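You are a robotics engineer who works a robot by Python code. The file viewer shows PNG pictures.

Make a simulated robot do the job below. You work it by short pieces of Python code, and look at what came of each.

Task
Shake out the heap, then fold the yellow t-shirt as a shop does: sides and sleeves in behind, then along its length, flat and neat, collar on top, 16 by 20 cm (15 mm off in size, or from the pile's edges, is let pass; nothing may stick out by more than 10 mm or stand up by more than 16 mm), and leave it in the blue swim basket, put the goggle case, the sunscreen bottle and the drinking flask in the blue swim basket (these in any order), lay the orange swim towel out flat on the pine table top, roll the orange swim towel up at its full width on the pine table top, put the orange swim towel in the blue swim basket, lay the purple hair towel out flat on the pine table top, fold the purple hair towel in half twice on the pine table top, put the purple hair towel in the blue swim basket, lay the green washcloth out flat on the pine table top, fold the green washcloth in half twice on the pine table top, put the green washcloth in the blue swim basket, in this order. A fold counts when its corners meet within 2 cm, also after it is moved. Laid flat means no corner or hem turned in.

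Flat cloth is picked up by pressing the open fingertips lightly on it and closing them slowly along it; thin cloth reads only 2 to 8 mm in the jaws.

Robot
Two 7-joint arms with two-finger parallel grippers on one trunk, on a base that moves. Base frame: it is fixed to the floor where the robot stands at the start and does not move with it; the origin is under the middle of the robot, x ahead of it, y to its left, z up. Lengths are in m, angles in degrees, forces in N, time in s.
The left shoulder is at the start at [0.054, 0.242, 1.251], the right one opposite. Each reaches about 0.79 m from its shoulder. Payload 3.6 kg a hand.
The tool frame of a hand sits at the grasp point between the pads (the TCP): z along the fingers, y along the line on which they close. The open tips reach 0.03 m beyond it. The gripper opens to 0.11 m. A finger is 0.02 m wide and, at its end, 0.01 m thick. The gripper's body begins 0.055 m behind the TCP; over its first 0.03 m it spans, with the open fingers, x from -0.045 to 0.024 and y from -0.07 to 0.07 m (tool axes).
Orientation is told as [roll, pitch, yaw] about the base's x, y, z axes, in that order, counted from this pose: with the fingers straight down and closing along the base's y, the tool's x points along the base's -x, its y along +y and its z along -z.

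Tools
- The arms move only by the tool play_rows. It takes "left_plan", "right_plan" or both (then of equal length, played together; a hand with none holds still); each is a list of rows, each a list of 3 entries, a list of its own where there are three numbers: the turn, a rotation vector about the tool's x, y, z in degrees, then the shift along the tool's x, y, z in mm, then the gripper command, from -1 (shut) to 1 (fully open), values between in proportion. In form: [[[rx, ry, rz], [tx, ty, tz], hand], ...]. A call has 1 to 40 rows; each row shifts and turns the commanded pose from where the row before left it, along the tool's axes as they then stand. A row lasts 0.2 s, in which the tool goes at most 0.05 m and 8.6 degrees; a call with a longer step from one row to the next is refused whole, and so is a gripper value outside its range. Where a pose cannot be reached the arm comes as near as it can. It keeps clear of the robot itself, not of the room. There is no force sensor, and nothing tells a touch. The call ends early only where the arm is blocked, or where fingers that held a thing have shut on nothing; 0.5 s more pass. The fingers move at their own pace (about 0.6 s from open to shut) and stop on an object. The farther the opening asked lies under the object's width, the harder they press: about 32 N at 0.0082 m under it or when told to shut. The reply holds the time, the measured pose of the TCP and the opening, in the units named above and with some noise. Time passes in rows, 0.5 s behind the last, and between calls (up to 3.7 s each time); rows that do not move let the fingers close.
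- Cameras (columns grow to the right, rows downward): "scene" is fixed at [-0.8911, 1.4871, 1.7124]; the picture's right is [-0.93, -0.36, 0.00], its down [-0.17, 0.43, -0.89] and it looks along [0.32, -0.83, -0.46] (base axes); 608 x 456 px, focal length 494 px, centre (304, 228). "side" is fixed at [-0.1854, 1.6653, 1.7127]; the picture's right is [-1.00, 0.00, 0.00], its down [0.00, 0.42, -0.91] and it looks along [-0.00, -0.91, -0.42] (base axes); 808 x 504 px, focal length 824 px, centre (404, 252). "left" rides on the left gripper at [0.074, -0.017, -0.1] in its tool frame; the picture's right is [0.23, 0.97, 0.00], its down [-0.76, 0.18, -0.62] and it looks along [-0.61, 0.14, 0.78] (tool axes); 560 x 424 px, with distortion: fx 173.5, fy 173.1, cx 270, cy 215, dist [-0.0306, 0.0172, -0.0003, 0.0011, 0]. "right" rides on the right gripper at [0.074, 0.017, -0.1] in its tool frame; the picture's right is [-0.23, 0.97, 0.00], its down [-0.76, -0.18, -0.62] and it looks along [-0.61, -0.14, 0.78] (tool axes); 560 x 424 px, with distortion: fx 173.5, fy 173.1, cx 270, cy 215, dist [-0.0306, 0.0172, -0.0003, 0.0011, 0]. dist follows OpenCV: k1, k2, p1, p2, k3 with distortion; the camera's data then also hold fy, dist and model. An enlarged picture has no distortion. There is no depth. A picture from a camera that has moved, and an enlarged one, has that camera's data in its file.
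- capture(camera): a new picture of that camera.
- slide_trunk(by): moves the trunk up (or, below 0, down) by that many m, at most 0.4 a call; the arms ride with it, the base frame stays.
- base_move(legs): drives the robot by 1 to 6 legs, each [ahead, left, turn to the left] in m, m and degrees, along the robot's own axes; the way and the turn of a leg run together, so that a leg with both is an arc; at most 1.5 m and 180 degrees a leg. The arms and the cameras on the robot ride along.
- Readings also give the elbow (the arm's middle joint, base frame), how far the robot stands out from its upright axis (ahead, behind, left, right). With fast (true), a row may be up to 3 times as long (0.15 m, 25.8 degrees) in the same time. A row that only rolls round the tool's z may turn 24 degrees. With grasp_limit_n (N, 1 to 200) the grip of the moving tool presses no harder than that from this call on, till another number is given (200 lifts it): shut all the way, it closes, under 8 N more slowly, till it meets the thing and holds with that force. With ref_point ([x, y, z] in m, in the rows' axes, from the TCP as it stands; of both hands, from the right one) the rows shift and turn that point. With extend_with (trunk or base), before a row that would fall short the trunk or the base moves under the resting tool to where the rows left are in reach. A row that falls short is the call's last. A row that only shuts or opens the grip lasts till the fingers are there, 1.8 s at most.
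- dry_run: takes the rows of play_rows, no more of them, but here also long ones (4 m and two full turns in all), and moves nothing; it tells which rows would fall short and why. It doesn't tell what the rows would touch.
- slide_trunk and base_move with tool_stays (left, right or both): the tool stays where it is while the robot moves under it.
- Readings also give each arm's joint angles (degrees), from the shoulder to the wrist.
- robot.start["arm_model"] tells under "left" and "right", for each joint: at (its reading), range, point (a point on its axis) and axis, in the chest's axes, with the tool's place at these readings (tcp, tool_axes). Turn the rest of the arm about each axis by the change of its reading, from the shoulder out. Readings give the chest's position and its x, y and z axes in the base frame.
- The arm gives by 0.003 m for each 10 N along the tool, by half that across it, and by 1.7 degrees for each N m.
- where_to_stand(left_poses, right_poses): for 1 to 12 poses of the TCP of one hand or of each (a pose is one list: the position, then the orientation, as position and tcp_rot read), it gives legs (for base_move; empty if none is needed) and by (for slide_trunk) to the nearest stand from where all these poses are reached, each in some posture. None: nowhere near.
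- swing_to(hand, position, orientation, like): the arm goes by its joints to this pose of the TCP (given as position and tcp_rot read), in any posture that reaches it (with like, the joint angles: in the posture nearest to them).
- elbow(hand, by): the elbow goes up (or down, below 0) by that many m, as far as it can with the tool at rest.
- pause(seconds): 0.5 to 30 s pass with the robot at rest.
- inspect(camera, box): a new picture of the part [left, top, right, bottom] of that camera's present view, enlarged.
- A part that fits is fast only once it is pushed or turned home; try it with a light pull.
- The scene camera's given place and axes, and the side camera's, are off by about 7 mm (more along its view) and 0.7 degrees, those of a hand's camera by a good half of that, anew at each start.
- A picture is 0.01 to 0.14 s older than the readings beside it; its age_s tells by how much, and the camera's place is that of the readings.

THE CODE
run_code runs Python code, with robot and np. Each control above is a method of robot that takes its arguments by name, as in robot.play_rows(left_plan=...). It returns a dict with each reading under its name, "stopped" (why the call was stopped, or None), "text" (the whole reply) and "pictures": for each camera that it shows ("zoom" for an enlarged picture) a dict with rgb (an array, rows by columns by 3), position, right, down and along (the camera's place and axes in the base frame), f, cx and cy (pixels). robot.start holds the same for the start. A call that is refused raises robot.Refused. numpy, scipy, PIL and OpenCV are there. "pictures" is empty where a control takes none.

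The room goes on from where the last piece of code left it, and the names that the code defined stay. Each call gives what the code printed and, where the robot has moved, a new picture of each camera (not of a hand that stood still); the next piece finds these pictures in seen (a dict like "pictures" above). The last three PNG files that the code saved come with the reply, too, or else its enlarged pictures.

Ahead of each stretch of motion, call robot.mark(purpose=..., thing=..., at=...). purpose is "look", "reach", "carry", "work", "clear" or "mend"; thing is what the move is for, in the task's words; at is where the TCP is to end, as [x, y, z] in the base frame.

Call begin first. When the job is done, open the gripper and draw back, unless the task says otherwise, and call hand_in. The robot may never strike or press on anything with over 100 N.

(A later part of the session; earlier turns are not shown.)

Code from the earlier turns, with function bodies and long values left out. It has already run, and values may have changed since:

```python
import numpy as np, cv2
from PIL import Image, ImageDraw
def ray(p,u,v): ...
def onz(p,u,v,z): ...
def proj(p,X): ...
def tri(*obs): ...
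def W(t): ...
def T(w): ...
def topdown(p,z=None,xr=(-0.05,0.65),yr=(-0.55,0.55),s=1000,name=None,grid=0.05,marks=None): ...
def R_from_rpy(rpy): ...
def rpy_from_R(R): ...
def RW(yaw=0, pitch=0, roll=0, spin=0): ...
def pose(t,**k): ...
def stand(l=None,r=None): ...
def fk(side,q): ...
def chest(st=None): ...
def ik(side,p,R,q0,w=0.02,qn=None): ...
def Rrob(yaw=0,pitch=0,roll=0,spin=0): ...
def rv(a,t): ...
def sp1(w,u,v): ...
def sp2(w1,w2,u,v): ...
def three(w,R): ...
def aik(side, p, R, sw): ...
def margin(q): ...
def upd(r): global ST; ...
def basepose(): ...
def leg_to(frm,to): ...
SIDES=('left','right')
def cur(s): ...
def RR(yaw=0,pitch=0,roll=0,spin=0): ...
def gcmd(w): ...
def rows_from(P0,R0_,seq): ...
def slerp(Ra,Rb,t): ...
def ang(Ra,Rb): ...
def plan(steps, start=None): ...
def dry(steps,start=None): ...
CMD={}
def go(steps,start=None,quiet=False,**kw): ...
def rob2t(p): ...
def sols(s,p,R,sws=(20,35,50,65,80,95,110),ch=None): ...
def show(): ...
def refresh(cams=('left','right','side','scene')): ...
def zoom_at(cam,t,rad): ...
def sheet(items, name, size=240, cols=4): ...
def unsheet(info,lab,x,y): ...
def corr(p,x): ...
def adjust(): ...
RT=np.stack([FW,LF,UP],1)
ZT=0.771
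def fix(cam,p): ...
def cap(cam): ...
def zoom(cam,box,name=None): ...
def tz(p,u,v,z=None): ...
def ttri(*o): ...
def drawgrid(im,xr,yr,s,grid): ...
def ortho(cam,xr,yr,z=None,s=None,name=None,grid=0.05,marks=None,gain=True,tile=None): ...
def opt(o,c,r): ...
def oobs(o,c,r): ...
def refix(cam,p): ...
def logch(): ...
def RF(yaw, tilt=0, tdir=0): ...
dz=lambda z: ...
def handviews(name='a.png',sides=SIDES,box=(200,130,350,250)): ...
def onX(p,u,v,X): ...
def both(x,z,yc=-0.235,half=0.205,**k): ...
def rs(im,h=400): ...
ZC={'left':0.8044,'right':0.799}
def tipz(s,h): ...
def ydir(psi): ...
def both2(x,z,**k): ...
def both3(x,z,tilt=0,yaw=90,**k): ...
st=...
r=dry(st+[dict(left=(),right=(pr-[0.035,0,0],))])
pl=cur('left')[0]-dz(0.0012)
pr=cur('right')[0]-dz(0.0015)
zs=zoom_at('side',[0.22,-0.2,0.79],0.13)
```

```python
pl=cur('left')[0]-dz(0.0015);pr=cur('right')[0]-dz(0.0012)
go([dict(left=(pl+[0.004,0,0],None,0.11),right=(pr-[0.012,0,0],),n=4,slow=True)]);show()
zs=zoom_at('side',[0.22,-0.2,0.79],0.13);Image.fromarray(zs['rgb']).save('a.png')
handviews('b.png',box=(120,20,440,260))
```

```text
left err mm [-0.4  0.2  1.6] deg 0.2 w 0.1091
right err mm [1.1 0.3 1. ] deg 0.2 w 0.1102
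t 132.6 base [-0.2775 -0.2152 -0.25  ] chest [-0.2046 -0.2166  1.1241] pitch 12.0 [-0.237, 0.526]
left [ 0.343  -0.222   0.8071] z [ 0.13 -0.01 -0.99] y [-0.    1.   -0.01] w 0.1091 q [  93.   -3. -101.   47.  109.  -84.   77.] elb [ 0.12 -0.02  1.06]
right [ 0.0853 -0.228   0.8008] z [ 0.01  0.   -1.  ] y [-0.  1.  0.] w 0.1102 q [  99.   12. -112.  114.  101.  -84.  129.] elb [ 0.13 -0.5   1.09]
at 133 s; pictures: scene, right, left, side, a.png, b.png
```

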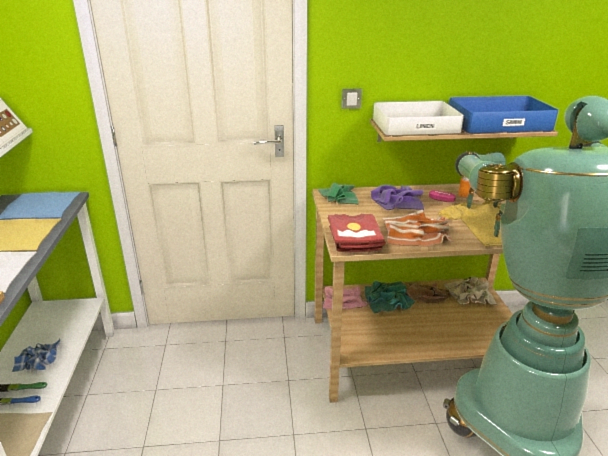

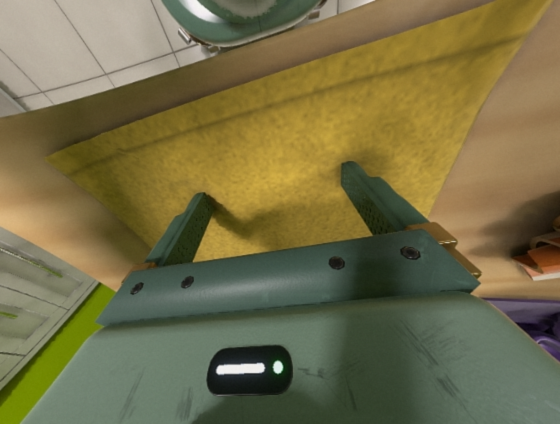

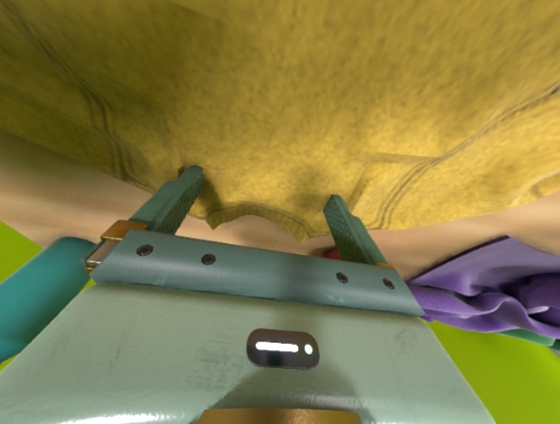

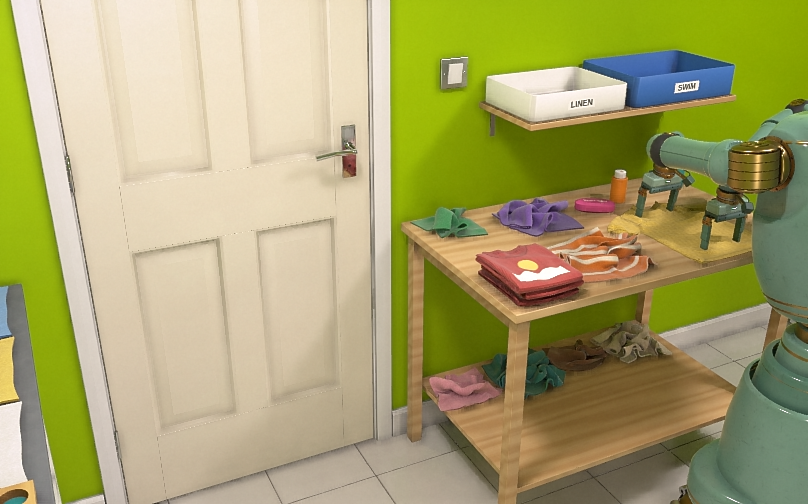

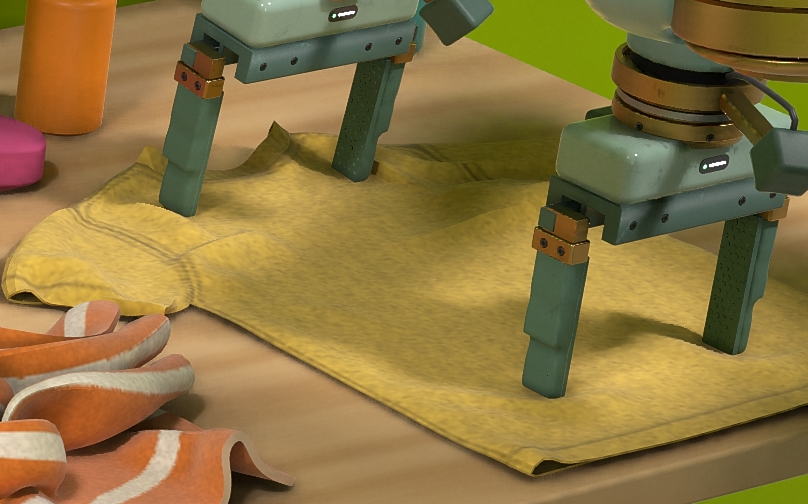

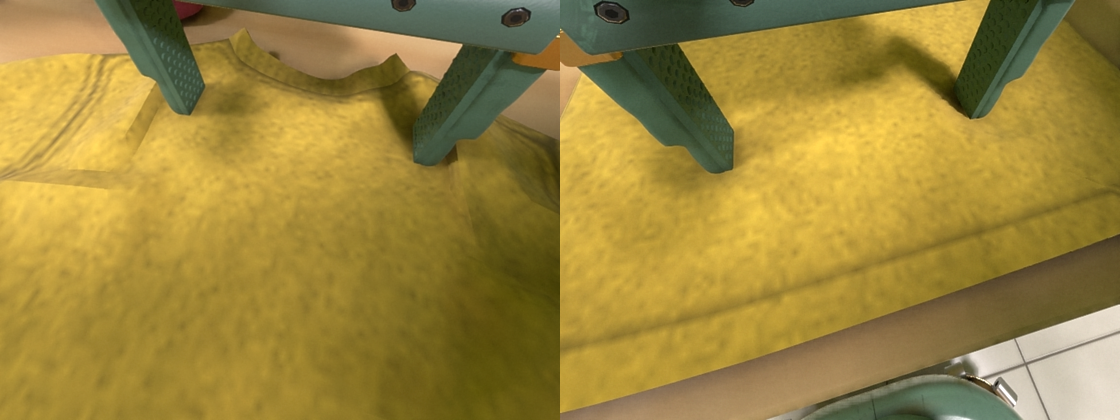

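```python
robot.mark(purpose='clear',thing='yellow t-shirt',at=[float(x) for x in W([0.25,-0.40,0.95])])
go([dict(left=(cur('left')[0]+[-0.003,0,0.02],),right=(cur('right')[0]+dz(0.02),),v=0.02),dict(left=([0.20,-0.10,0.96],RF(-40,0),0.04),right=([0.20,-0.36,0.96],RF(0,0),0.04))])
def chest_for(b,tr):
    # tr: trunk height as chest z
    zs_=[1.1126,1.1542,1.1838,1.2534,1.4323,1.4832,1.65];xs=[0.0788,0.0628,0.0531,0.033,0.005,0.002,0.002];ps=[12.8,10.3,8.7,5.4,0.8,0,0]
    zs_=[0.887]+zs_;xs=[0.17]+xs;ps=[28]+ps
    x=np.interp(tr,zs_,xs);p=np.interp(tr,zs_,ps);h=np.radians(b[2])
    return W([b[0]+x*np.cos(h),b[1]+x*np.sin(h),tr]),RT@rv([0,0,1],h)@rv([0,1,0],np.radians(p))
def trunk_clear(s,q):
    p,R,pts,ax=fk(s,q);P=[pts[3]+(pts[5]-pts[3])*t for t in np.linspace(0,1,6)]+[pts[1]+(pts[3]-pts[1])*t for t in(0.6,0.8)]+[p-R[:,2]*0.08,p-R[:,2]*0.1+R[:,0]*0.06]
    d=[(np.hypot((x[0]+0.04)/0.165,x[1]/0.185)-1)*0.17-0.05 for x in P if -0.45<x[2]<0.15]
    return min(d) if d else 1
def best(s,p,R,ch):
    o=[(min(m,trunk_clear(s,q)*1000),sw,m,round(trunk_clear(s,q),3),q) for sw,q,m in sols(s,p,R,sws=(35,50,65,80,95,110,125),ch=ch)]
    return max(o,key=lambda x:x[0])[1:] if o else None
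for b in ([-0.285,-0.27,20],[-0.285,-0.31,25],[-0.285,-0.20,20]):
    ch=chest_for(b,1.124);print(b)
    for n,s,p,R in [('R far0','right',[0.35,-0.44,0.8],RF(-15,5)),('R far1','right',[0.35,-0.16,0.81],RF(15,8,30)),('R near0','left',[0.015,-0.37,0.8],RF(-180)),('R near1','left',[0.015,-0.245,0.81],RF(-180)),
                    ('L far0','right',[0.32,-0.02,0.8],RF(25,10,30)),('L far1','right',[0.33,-0.29,0.81],RF(-25,5)),('L near0','left',[0.015,-0.09,0.8],RF(-180)),('L near1','left',[0.015,-0.215,0.81],RF(-180))]:
        print('  ',n,best(s,p,R,ch))
ob=ortho('side',(-0.04,0.46),(-0.52,0.05),name='a.png')
ol=ortho('left',(-0.02,0.44),(-0.40,0.04),z=ZT+0.004,name='b.png',grid=0.02)
orr=ortho('right',(-0.02,0.44),(-0.50,-0.06),z=ZT+0.004,name='c.png',grid=0.02)
```

```text
left err mm [ 0.8 -0.9 -6. ] deg 0.4 w 0.0403
right err mm [ 0.4 -1.6 -7.6] deg 0.5 w 0.04
[-0.285, -0.27, 20]
   R far0 (65, 54, np.float64(0.175), array([  60.,   54.,  -53.,   90.,   96., -106.,   96.]))
   R far1 (95, 40, np.float64(0.139), array([ 89.,  17., -91.,  62., 102., -88.,  78.]))
   R near0 None
   R near1 (80, 20, np.float64(0.075), array([  64.,   -3.,  -85.,  109.,  106., -136.,  -44.]))
   L far0 None
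   L far1 (95, 51, np.float64(0.168), array([ 91.,  39., -96.,  86., 104., -90., 121.]))
   L near0 (80, 20, np.float64(0.128), array([  64.,   26.,  -80.,  124.,  103., -128.,  -62.]))
   L near1 (80, 26, np.float64(0.08), array([  65.,    3.,  -84.,  114.,  107., -136.,  -45.]))
[-0.285, -0.31, 25]
   R far0 (65, 50, np.float64(0.175), array([  56.,   57.,  -50.,   94.,   97., -106.,  102.]))
   R far1 (80, 41, np.float64(0.14), array([ 82.,  18., -76.,  62.,  94., -97.,  83.]))
   R near0 (80, 1, np.float64(0.036), array([  62.,  -22.,  -90.,   89.,   99., -130.,  -51.]))
   R near1 (80, 23, np.float64(0.084), array([  65.,   -0.,  -85.,  110.,  106., -136.,  -50.]))
   L far0 None
   L far1 (95, 46, np.float64(0.17), array([ 92.,  41., -96.,  88., 104., -90., 126.]))
   L near0 (80, 23, np.float64(0.145), array([  66.,   27.,  -79.,  121.,  103., -125.,  -73.]))
   L near1 (80, 28, np.float64(0.09), array([  65.,    5.,  -83.,  114.,  107., -135.,  -53.]))
[-0.285, -0.2, 20]
   R far0 (65, 55, np.float64(0.178), array([  54.,   62.,  -48.,   89.,   98., -101.,   86.]))
   R far1 (95, 53, np.float64(0.158), array([ 90.,  30., -94.,  76., 102., -85.,  78.]))
   R near0 None
   R near1 (80, 8, np.float64(0.057), array([  64.,  -15.,  -88.,   97.,  103., -134.,  -44.]))
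   L far0 (95, 29, np.float64(0.119), array([ 87.,   6., -90.,  56.,  97., -87.,  73.]))
   L far1 (65, 51, np.float64(0.168), array([  63.,   45.,  -56.,   93.,   97., -113.,  120.]))
   L near0 (80, 25, np.float64(0.097), array([  64.,   13.,  -83.,  119.,  104., -132.,  -52.]))
   L near1 (80, 13, np.float64(0.069), array([  64.,  -10.,  -87.,  103.,  105., -135.,  -43.]))
a.png side scale 1600 cam at [-1.401  1.478  1.715]
b.png left scale 1700 cam at [ 0.131 -0.064  1.049]
c.png right scale 1700 cam at [ 0.131 -0.347  1.051]
at 135 s; pictures: scene, right, left, side, a.png, b.png, c.png
```

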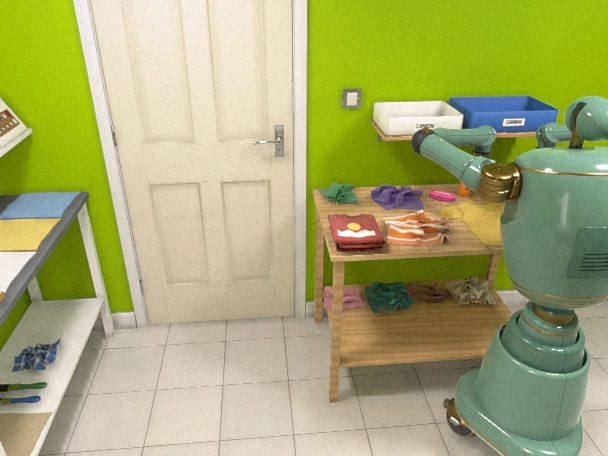

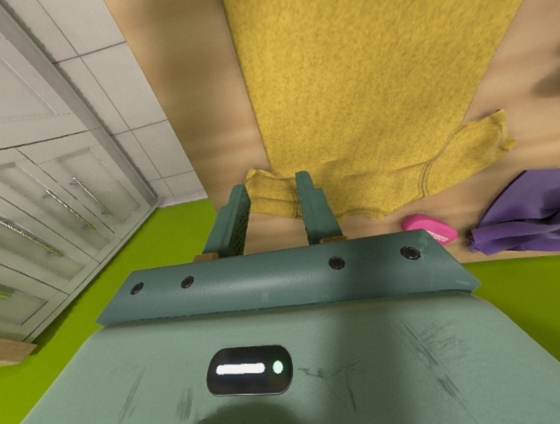

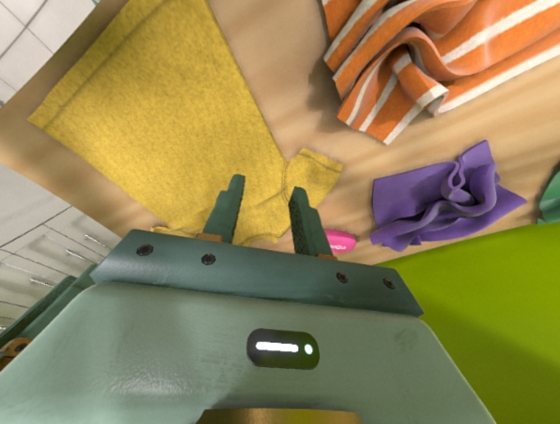

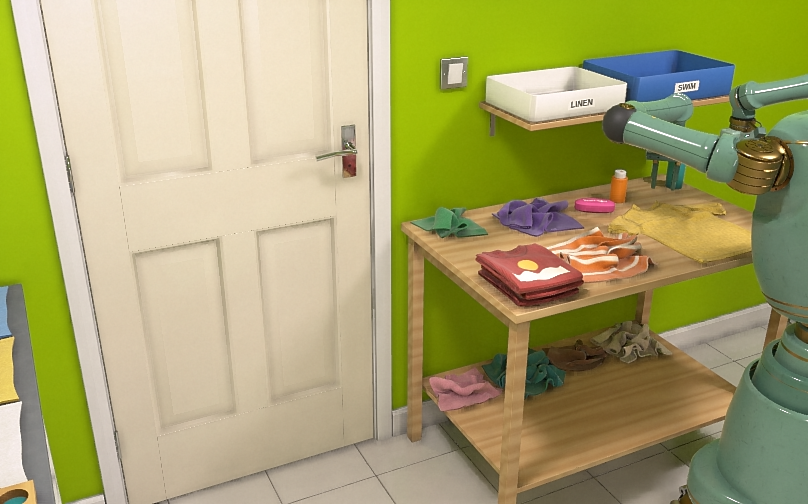

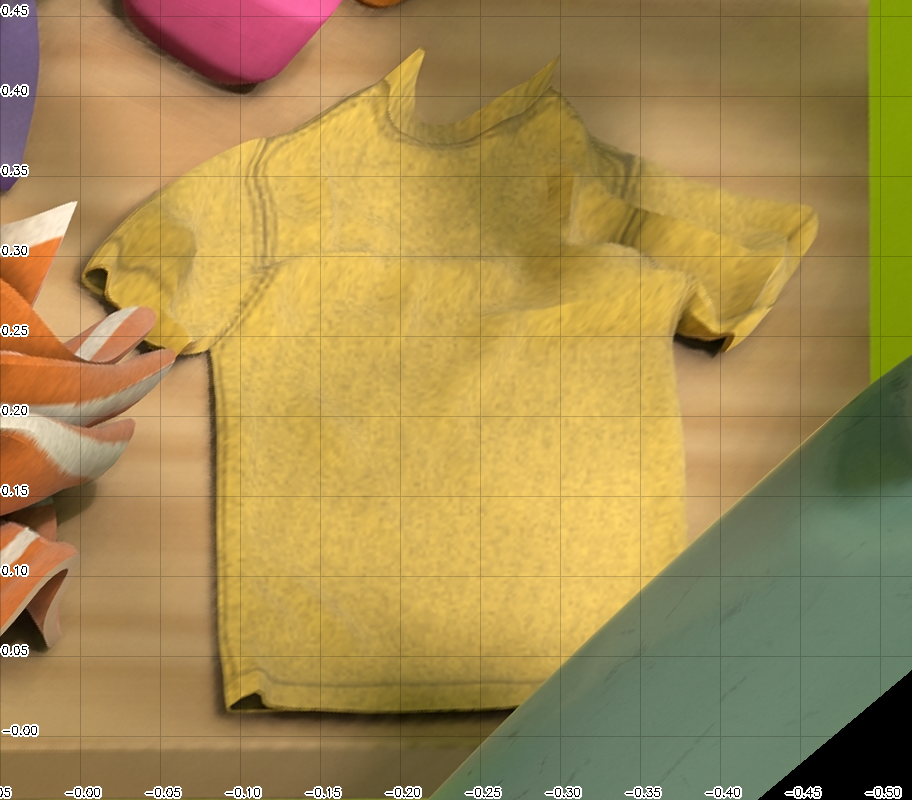

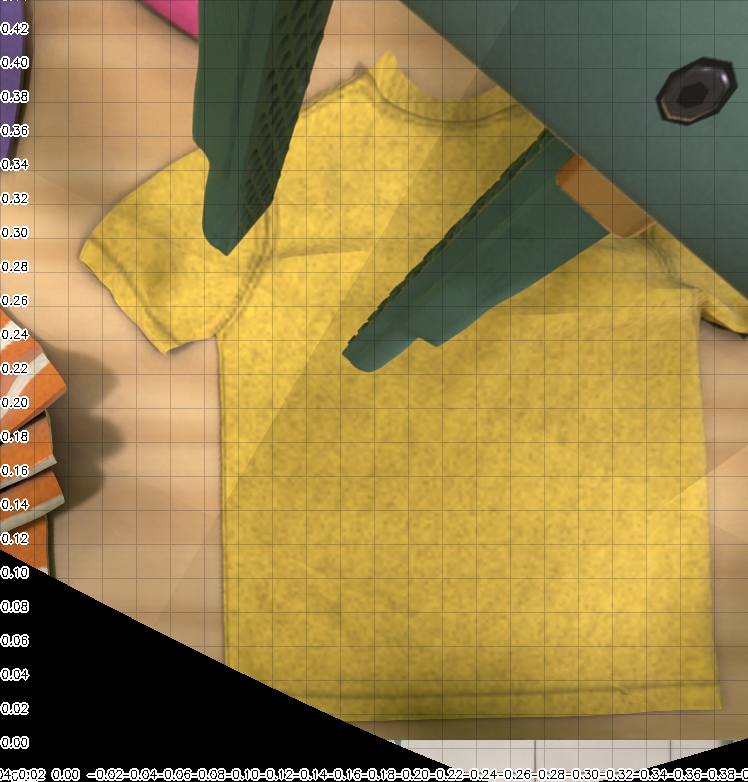

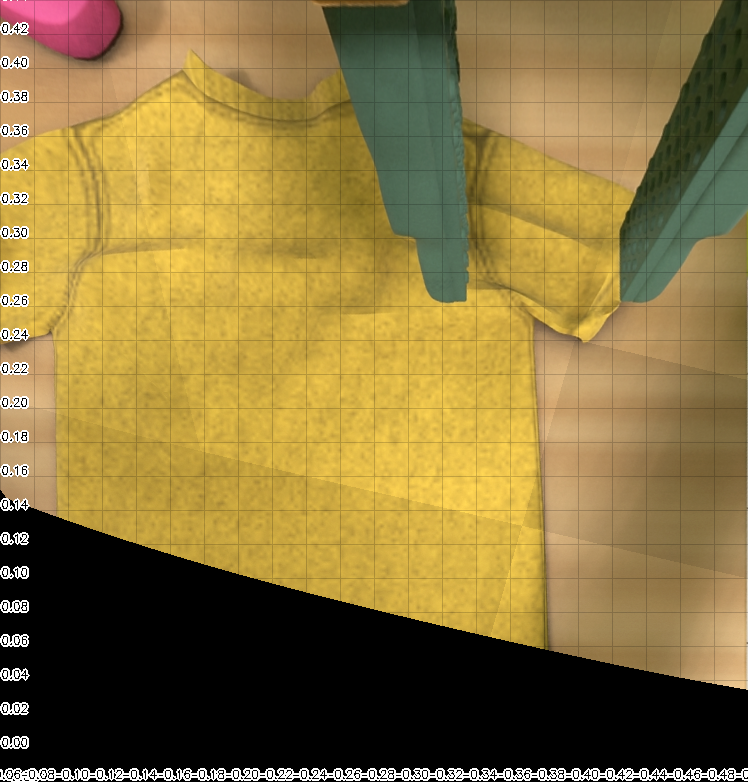

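```python
def keep(*sides): return {s:CMD[s] for s in (sides or SIDES)}
for b in ([-0.285,-0.35,15],[-0.285,-0.37,20],[-0.275,-0.35,10]):
    ch=chest_for(b,1.124);print(b)
    for n,s,p,R in [('R far0','right',[0.315,-0.435,0.8],RF(-25,0)),('R farmid','right',[0.315,-0.30,0.90],RF(0,5)),('R far1','right',[0.32,-0.185,0.81],RF(25,5,30)),('R near0','left',[0.03,-0.375,0.8],RF(-180)),('R nearmid','left',[0.03,-0.32,0.85],RF(-180)),('R near1','left',[0.03,-0.265,0.81],RF(-180))]:
        print('  ',n,best(s,p,R,ch))
z=zoom_at('side',[0.30,-0.40,0.78],0.05);Image.fromarray(z['rgb']).save('a.png')
```

```text
[-0.285, -0.35, 15]
   R far0 (80, 55, np.float64(0.166), array([  78.,   39.,  -77.,   85.,  104., -104.,  117.]))
   R farmid (95, 44, np.float64(0.144), array([  97.,   21.,  -88.,   78.,  114., -107.,  106.]))
   R far1 (95, 18, np.float64(0.096), array([ 88.,  -5., -89.,  40., 104., -92.,  64.]))
   R near0 (80, 16, np.float64(0.077), array([  64.,   -7.,  -86.,  102.,  102., -132.,  -44.]))
   R nearmid (95, 25, np.float64(0.082), array([  80.,    2.,  -89.,  114.,  113., -123.,  -43.]))
   R near1 (80, 25, np.float64(0.1), array([  65.,   13.,  -82.,  119.,  107., -134.,  -47.]))
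[-0.285, -0.37, 20]
   R far0 (80, 52, np.float64(0.172), array([  77.,   45.,  -77.,   90.,  104., -103.,  120.]))
   R farmid (95, 49, np.float64(0.151), array([  98.,   26.,  -89.,   82.,  115., -106.,  109.]))
   R far1 (80, 24, np.float64(0.109), array([  83.,    1.,  -75.,   47.,   94., -100.,   70.]))
   R near0 (80, 15, np.float64(0.074), array([  64.,   -8.,  -86.,  101.,  102., -132.,  -49.]))
   R nearmid (95, 24, np.float64(0.082), array([  80.,    1.,  -89.,  113.,  113., -123.,  -48.]))
   R near1 (80, 28, np.float64(0.108), array([  66.,   11.,  -82.,  116.,  107., -133.,  -53.]))
[-0.275, -0.35, 10]
   R far0 (80, 54, np.float64(0.157), array([  78.,   31.,  -77.,   81.,  104., -106.,  116.]))
   R farmid (95, 36, np.float64(0.131), array([  96.,   13.,  -85.,   73.,  113., -109.,  104.]))
   R far1 (95, 6, np.float64(0.067), array([ 88., -17., -87.,  26., 103., -91.,  56.]))
   R near0 (80, 21, np.float64(0.082), array([  64.,   -2.,  -86.,  108.,  104., -133.,  -37.]))
   R nearmid (95, 23, np.float64(0.069), array([  80.,    7.,  -89.,  121.,  113., -123.,  -36.]))
   R near1 (80, 19, np.float64(0.09), array([  64.,   18.,  -82.,  125.,  107., -134.,  -41.]))
at 135 s; pictures: a.png
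```

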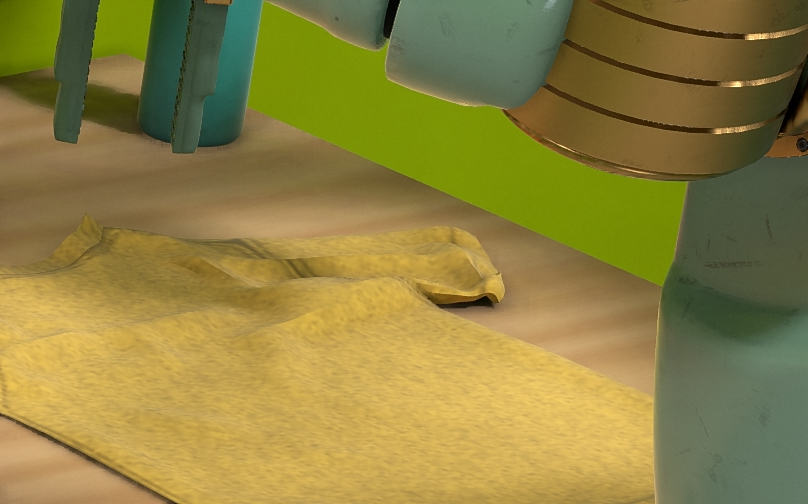

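```python
robot.mark(purpose='reach',thing='yellow t-shirt',at=[float(x) for x in W([0.31,-0.43,0.87])])
upd(robot.base_move(legs=[leg_to(basepose(),[-0.287,-0.355,17])]));show()
st=[dict(left=([0.07,-0.24,0.92],RF(-100),0.034),right=([0.26,-0.42,0.92],RF(-10,8),0.036)),dict(left=([0.04,-0.372,0.875],RF(-178)),right=([0.305,-0.43,0.875],RF(-22,12)))]
r=dry(st)
if 'every row' in r['text']: go(st);show()
ol=ortho('left',(-0.02,0.26),(-0.44,-0.16),z=ZT+0.003,name='b.png',grid=0.02)
orr=ortho('right',(0.18,0.42),(-0.50,-0.24),z=ZT+0.005,name='c.png',grid=0.02)
```

```text
t 137.0 base [-0.2888 -0.3556 16.85  ] chest [-0.2158 -0.3316  1.1236] pitch 12.1 [-0.237, 0.526]
left [ 0.1361 -0.1029  0.9538] z [ 0.  0. -1.] y [0.39 0.92 0.01] w 0.0403 q [ 113.   32.  -98.  107.  129. -102.   66.] elb [-0.05  0.12  1.17]
right [ 0.2118 -0.3523  0.9522] z [-0.01 -0.   -1.  ] y [-0.29  0.96  0.  ] w 0.04 q [ 118.   36. -105.  109.  130.  -97.   99.] elb [ 0.17 -0.64  1.18]
dry(20 rows): every row is in reach
left err mm [-0.3 -1.3  0.2] deg 0.3 w 0.0346
right err mm [-0.5 -1.   1. ] deg 0.1 w 0.036
t 142.0 base [-0.2888 -0.3557 16.85  ] chest [-0.2155 -0.3328  1.1238] pitch 12.1 [-0.237, 0.526]
left [ 0.0397 -0.3733  0.8752] z [-0.  0. -1.] y [ 0.04 -1.   -0.  ] w 0.0346 q [  83.   -9.  -87.  103.  117. -125.  -40.] elb [ 0.03 -0.09  1.02]
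right [ 0.3045 -0.431   0.876 ] z [ 0.21 -0.   -0.98] y [0.37 0.93 0.08] w 0.036 q [ 110.   46. -112.  104.  104.  -84.  123.] elb [ 0.16 -0.69  1.14]
b.png left scale 2800 cam at [ 0.113 -0.354  0.97 ]
c.png right scale 3300 cam at [ 0.227 -0.39   0.959]
at 142 s; pictures: scene, right, left, side, b.png, c.png
```

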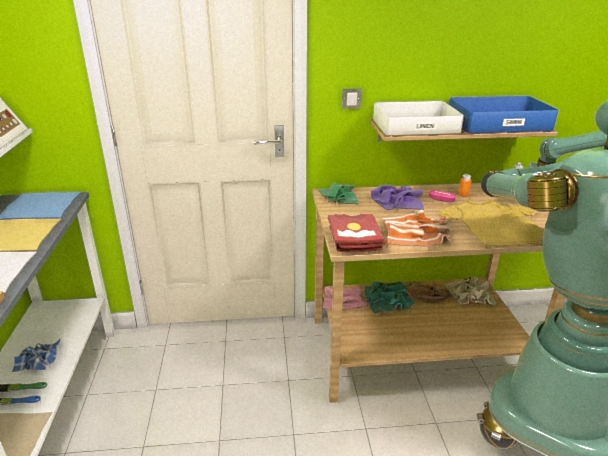

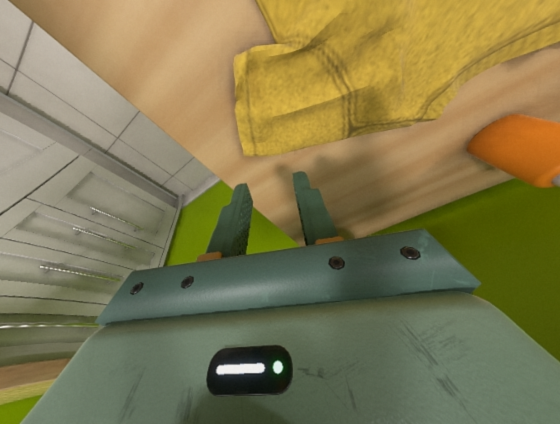

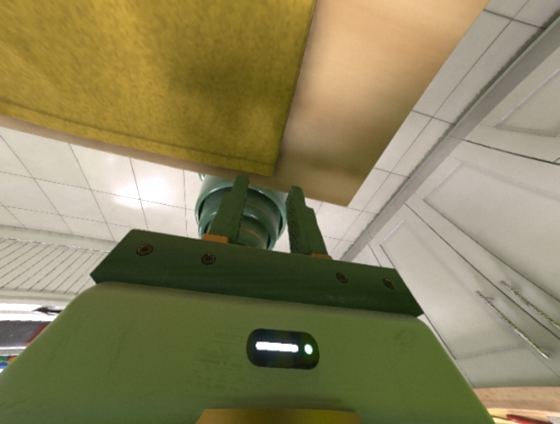

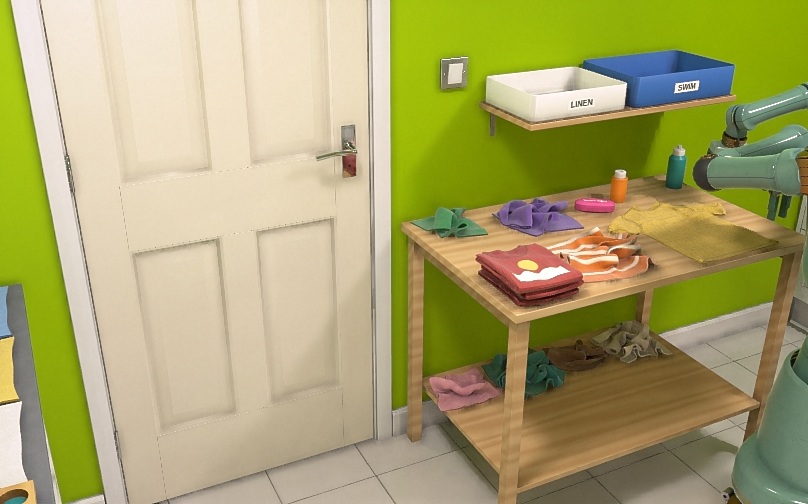

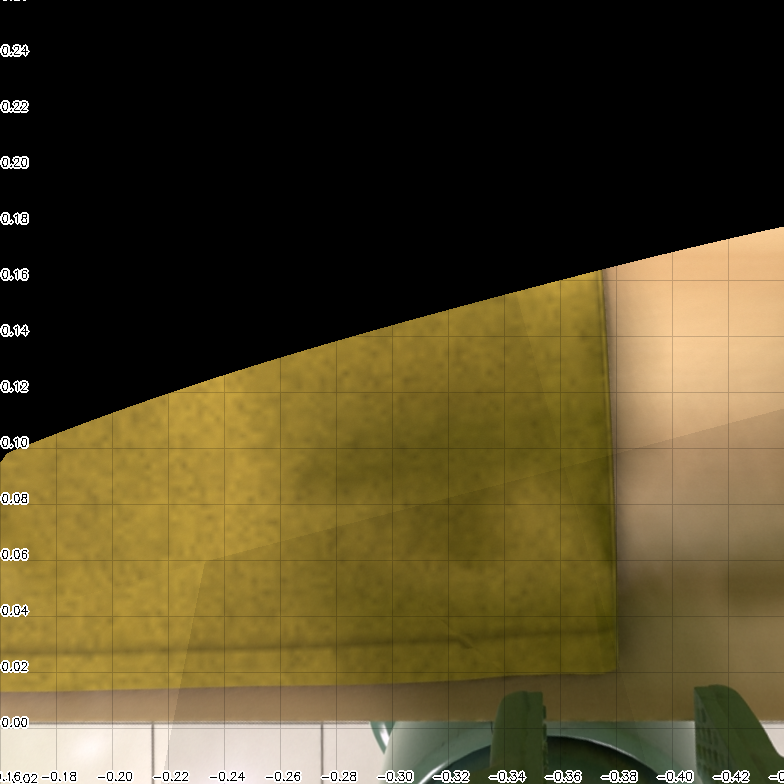

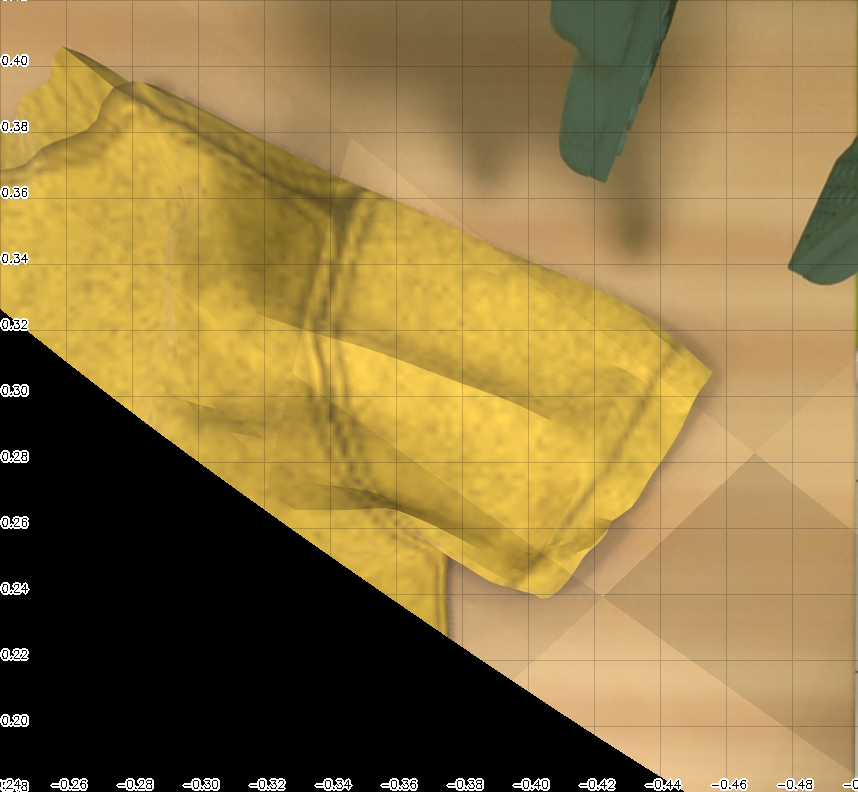

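```python
def tcp_for(s,xy,h,R,w=0.003):
    pts=np.array([[a,b,0.03] for a in(-0.009,0.009) for b in(-w/2-0.005,-w/2,w/2,w/2+0.005)])@R.T
    c=R[:,2]*0.03
    return np.array([xy[0]-c[0],xy[1]-c[1],ZC[s]-0.03+h-pts[:,2].min()])
def edge_grip(s,edge,nout,R,depth=0.019,w=0.032,h=0.0005):
    # returns TCP open, TCP shut: the finger on the cloth stays where it is
    n=np.array([nout[0],nout[1],0.]);n/=np.linalg.norm(n);e=np.array([edge[0],edge[1],0.])
    inner=e-n*depth
    return tcp_for(s,inner+n*w/2,h,R,w),tcp_for(s,inner+n*0.0015,h,R)
Rl=RR(yaw=-178);Rr=RR(yaw=-32,pitch=12)
l0,l1=edge_grip('left',[0.042,-0.380],[0.03,-1],Rl,depth=0.019);r0,r1=edge_grip('right',[0.293,-0.4445],-ydir(-32),Rr,depth=0.02)
go([dict(left=(l0+dz(0.012),Rl,0.032),right=(r0+dz(0.012),Rr,0.032),v=0.025),dict(left=(l0,),right=(r0,),v=0.006)])
handviews('a.png')
robot.mark(purpose='work',thing='yellow t-shirt',at=[float(x) for x in W(r1)])
go([dict(left=(l1,None,0.0),right=(r1,None,0.0),n=5,slow=True),dict(left=(l1+dz(0.001),),right=(r1+dz(0.001),),n=2)],start=keep());handviews('b.png')
```

```text
left err mm [-0.3  0.4  0.1] deg 0.3 w 0.0313
right err mm [ 0.3 -0.4  1.2] deg 0.3 w 0.0317
left err mm [ 0.4  0.1 -0.5] deg 0.3 w 0.0022
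right err mm [ 0.6 -0.   0.2] deg 0.3 w 0.0025
at 145 s; pictures: scene, right, left, side, a.png, b.png
```

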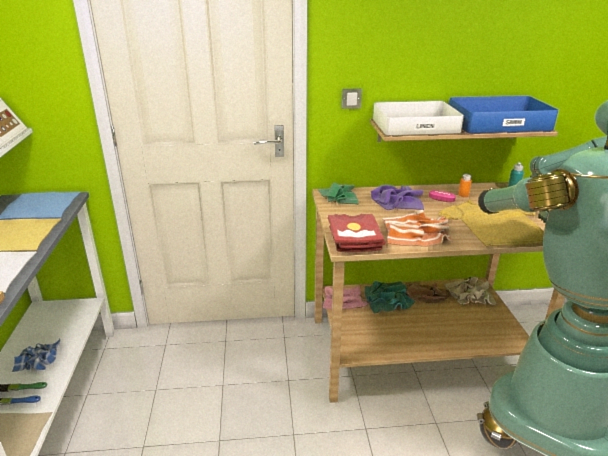

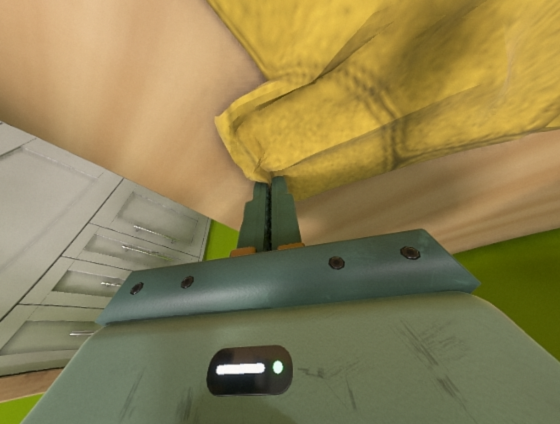

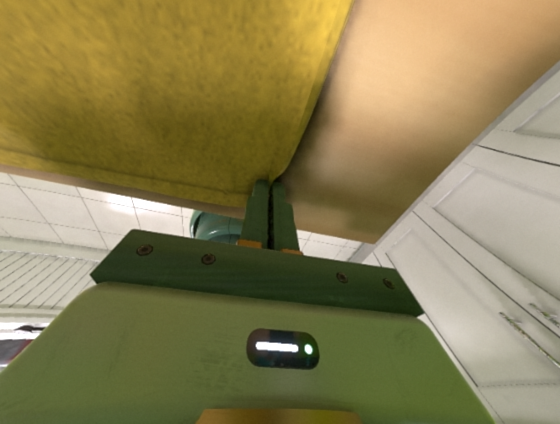

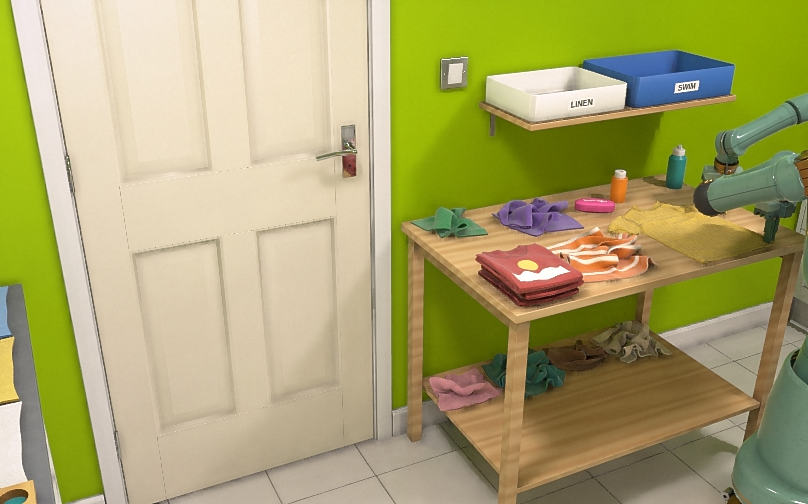

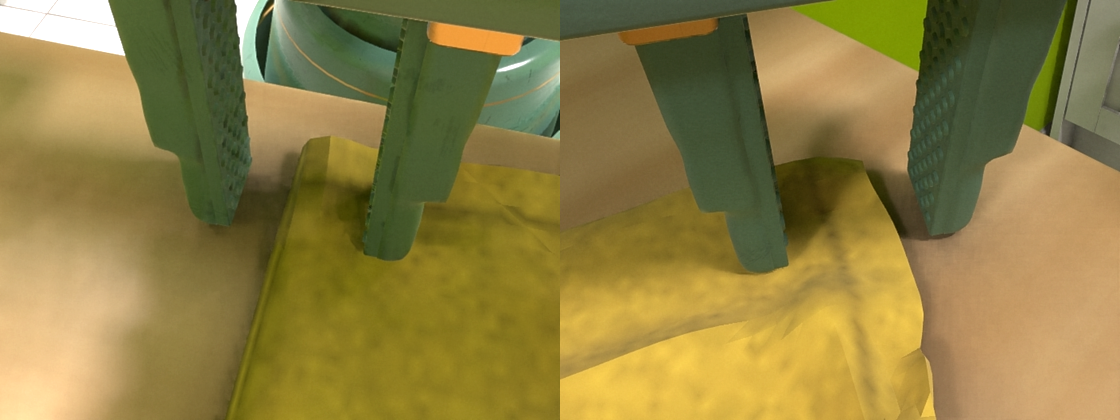

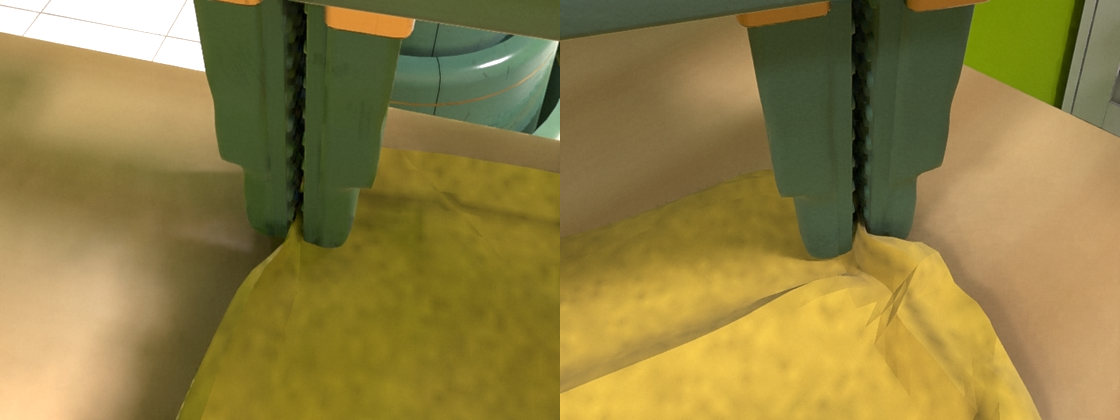

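```python
def arc(s,a,b,hr,ha,hb,Rfun,n):
    out=[];a=np.array(a,float);b=np.array(b,float)
    for i in range(1,n+1):
        th=np.pi*i/n;u=(1-np.cos(th))/2;R=Rfun(u)
        out.append((tcp_for(s,a+(b-a)*u,ha+(hb-ha)*u+hr*np.sin(th),R),R))
    return out
def tipxy(s):
    p,R=CMD[s];return (p+R[:,2]*0.03)[:2]
n=14
al=arc('left',tipxy('left'),[0.040,-0.276],0.033,0.0015,0.005,lambda u:RR(yaw=-178),n)
ar=arc('right',tipxy('right'),[0.303,-0.1945],0.092,0.0015,0.006,lambda u:RR(yaw=-32+66*u,pitch=12),n)
st=[dict(left=a,right=b) for a,b in zip(al,ar)]
robot.mark(purpose='work',thing='yellow t-shirt',at=[float(x) for x in W(ar[-1][0])])
r=dry(st,start=keep())
if 'every row' in r['text']: go(st,start=keep());show()
zs=zoom_at('side',[0.21,-0.24,0.79],0.13);Image.fromarray(zs['rgb']).save('a.png')
ob=ortho('side',(-0.04,0.46),(-0.44,0.05),name='b.png')
handviews('c.png',box=(120,20,440,260))
```

```text
dry(14 rows): every row is in reach
left err mm [ 0.4  0.3 -0.2] deg 0.4 w 0.0022
right err mm [ 0.5 -0.2 -0. ] deg 0.2 w 0.0025
t 148.9 base [-0.2888 -0.3557 16.85  ] chest [-0.2154 -0.3325  1.1233] pitch 12.2 [-0.237, 0.526]
left [ 0.0404 -0.2757  0.8092] z [ 0.   -0.01 -1.  ] y [ 0.04 -1.    0.01] w 0.0022 q [  72.   10.  -87.  114.  105. -123.  -51.] elb [-0.02  0.01  0.97]
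right [ 0.2983 -0.1982  0.8062] z [ 0.17  0.12 -0.98] y [-0.56  0.83  0.  ] w 0.0025 q [  93.    8. -101.   67.  100.  -79.   68.] elb [ 0.17 -0.48  1.07]
b.png side scale 1600 cam at [-1.401  1.478  1.715]
at 149 s; pictures: scene, right, left, side, a.png, b.png, c.png
```

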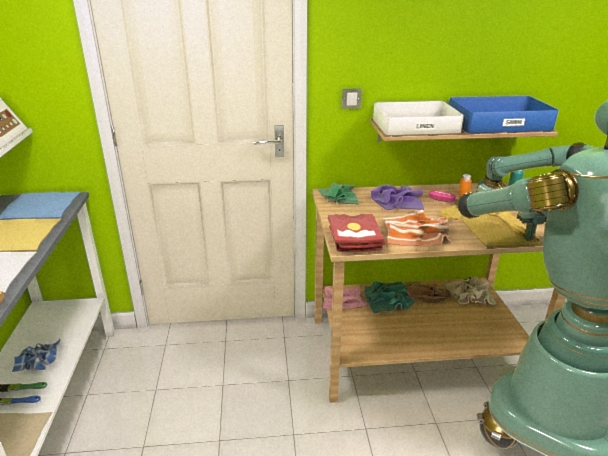

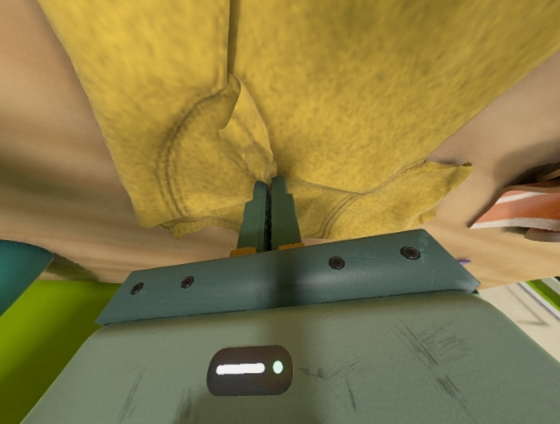

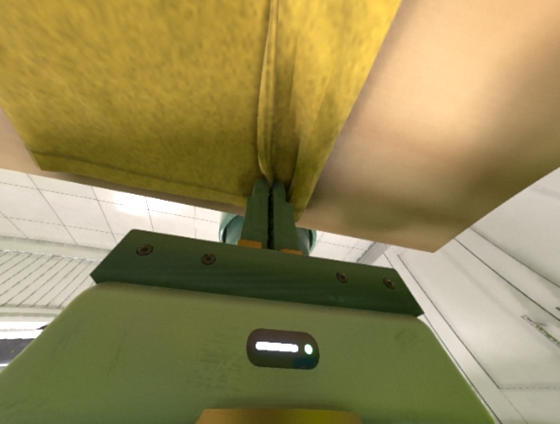

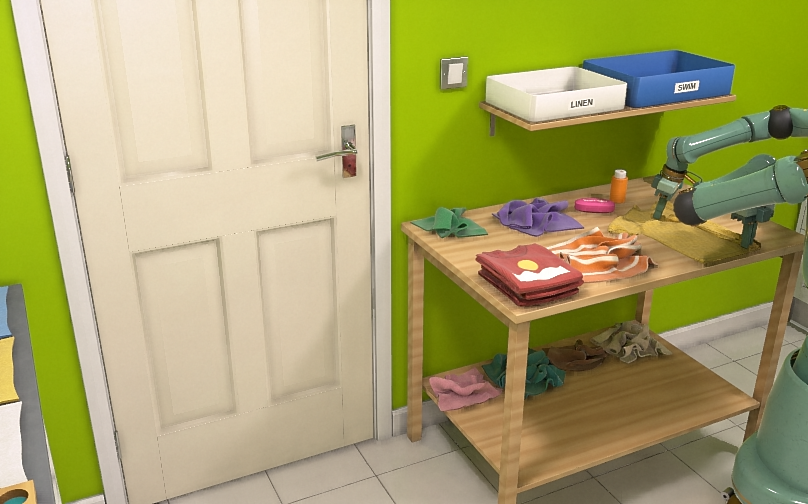

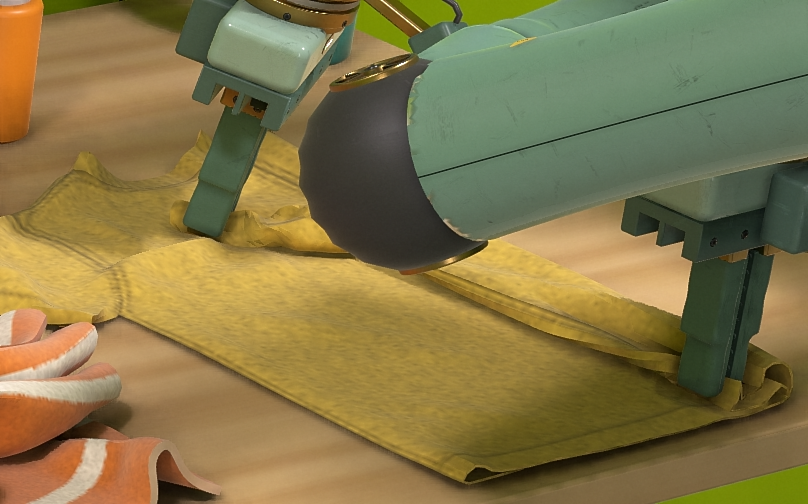

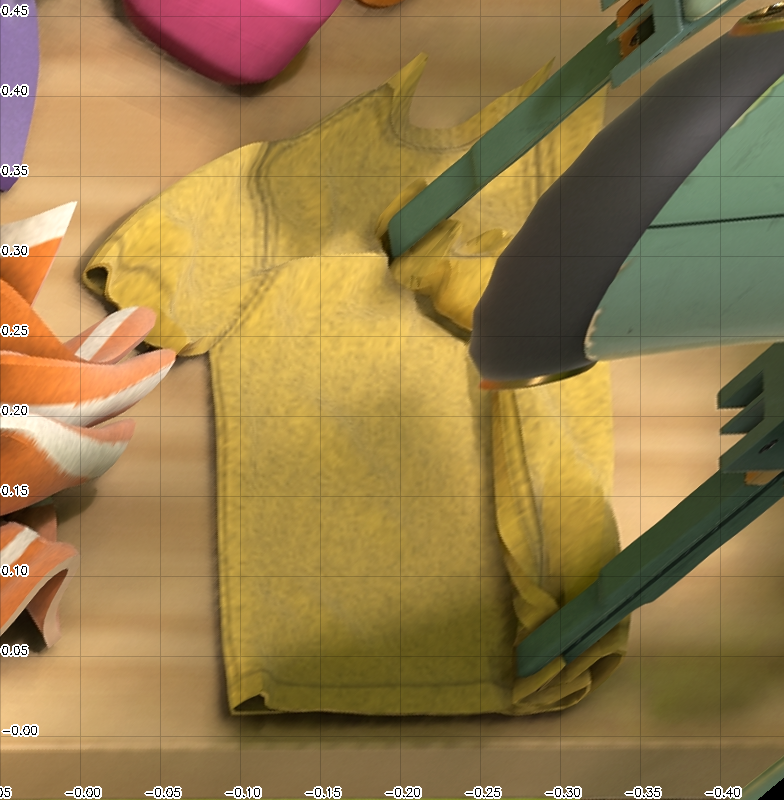

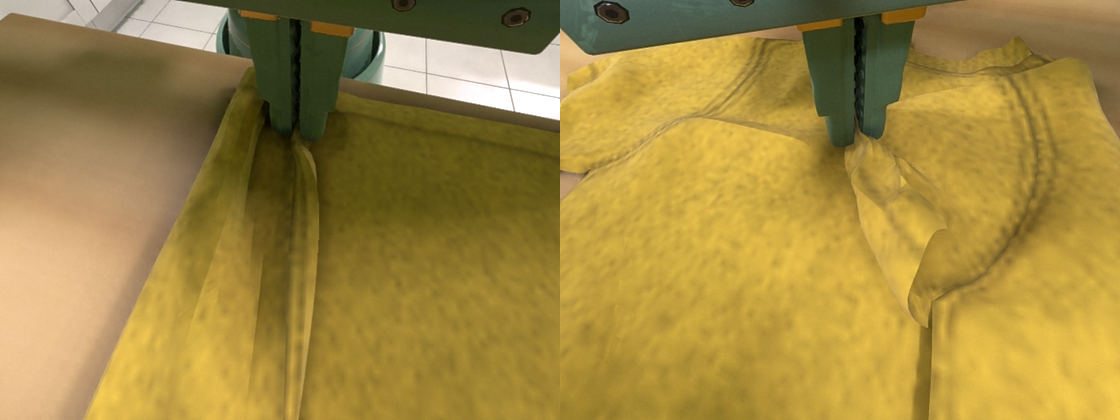

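```python
ol=ortho('left',(-0.02,0.20),(-0.36,-0.06),z=ZT+0.009,name='b.png',grid=0.02)
orr=ortho('right',(0.14,0.42),(-0.36,-0.06),z=ZT+0.009,name='c.png',grid=0.02)
```

```text
b.png left scale 3300 cam at [ 0.114 -0.256  0.905]
c.png right scale 2800 cam at [ 0.217 -0.235  0.887]
at 149 s; pictures: b.png, c.png
```

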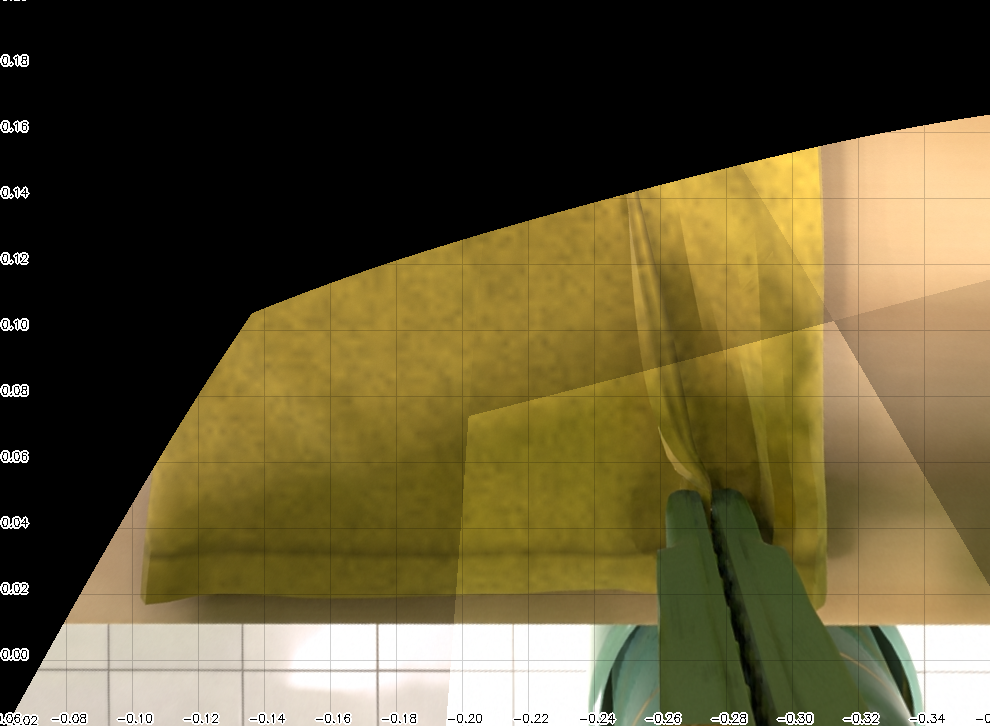

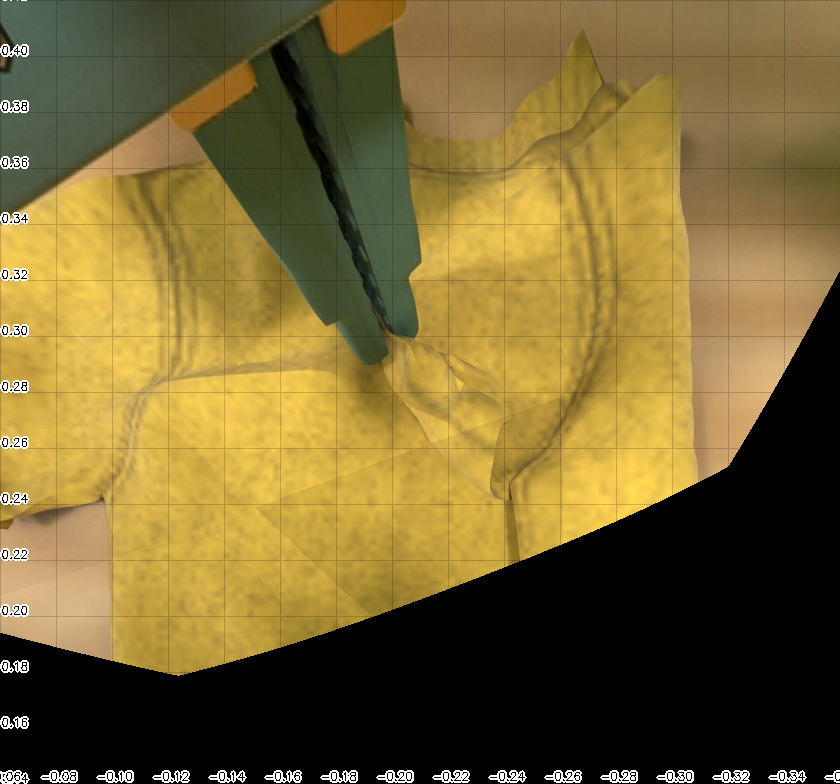

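```python
robot.mark(purpose='clear',thing='yellow t-shirt',at=[float(x) for x in W([0.26,-0.2,0.92])])
pl=CMD['left'][0]+np.array([0,0.013,0.002]);pr=CMD['right'][0]+0.014*ydir(34)+dz(0.002)
st=[dict(left=(pl,None,0.03),right=(pr,None,0.032),n=3,slow=True),dict(left=(pl+[0,0.008,0.03],),right=(pr+0.008*ydir(34)+dz(0.03),),v=0.015),
    dict(left=([0.05,-0.24,0.91],),right=([0.27,-0.19,0.91],RR(yaw=30,pitch=12)))]
go(st,start=keep());show()
zs=zoom_at('side',[0.21,-0.24,0.79],0.13);Image.fromarray(zs['rgb']).save('a.png')
ol=ortho('left',(-0.02,0.20),(-0.36,-0.06),z=ZT+0.009,name='b.png',grid=0.02)
orr=ortho('right',(0.10,0.42),(-0.36,0.02),z=ZT+0.009,name='c.png',grid=0.02)
```

```text
left err mm [-0.2  0.3  0.1] deg 0.5 w 0.0302
right err mm [-0.  -0.1 -0.8] deg 0.3 w 0.0317
t 151.0 base [-0.2888 -0.3557 16.85  ] chest [-0.2155 -0.3325  1.1234] pitch 12.2 [-0.237, 0.526]
left [ 0.0498 -0.2397  0.9101] z [ 0.   -0.01 -1.  ] y [ 0.03 -1.    0.01] w 0.0302 q [  88.   15.  -81.  121.  125. -125.  -47.] elb [0.   0.04 1.05]
right [ 0.27   -0.1901  0.9092] z [ 0.18  0.11 -0.98] y [-0.5   0.87  0.  ] w 0.0317 q [105.  10. -99.  78. 111. -90.  83.] elb [ 0.18 -0.49  1.13]
b.png left scale 3300 cam at [ 0.123 -0.22   1.006]
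c.png right scale 2500 cam at [ 0.186 -0.221  0.99 ]
at 151 s; pictures: scene, right, left, side, a.png, b.png, c.png
```

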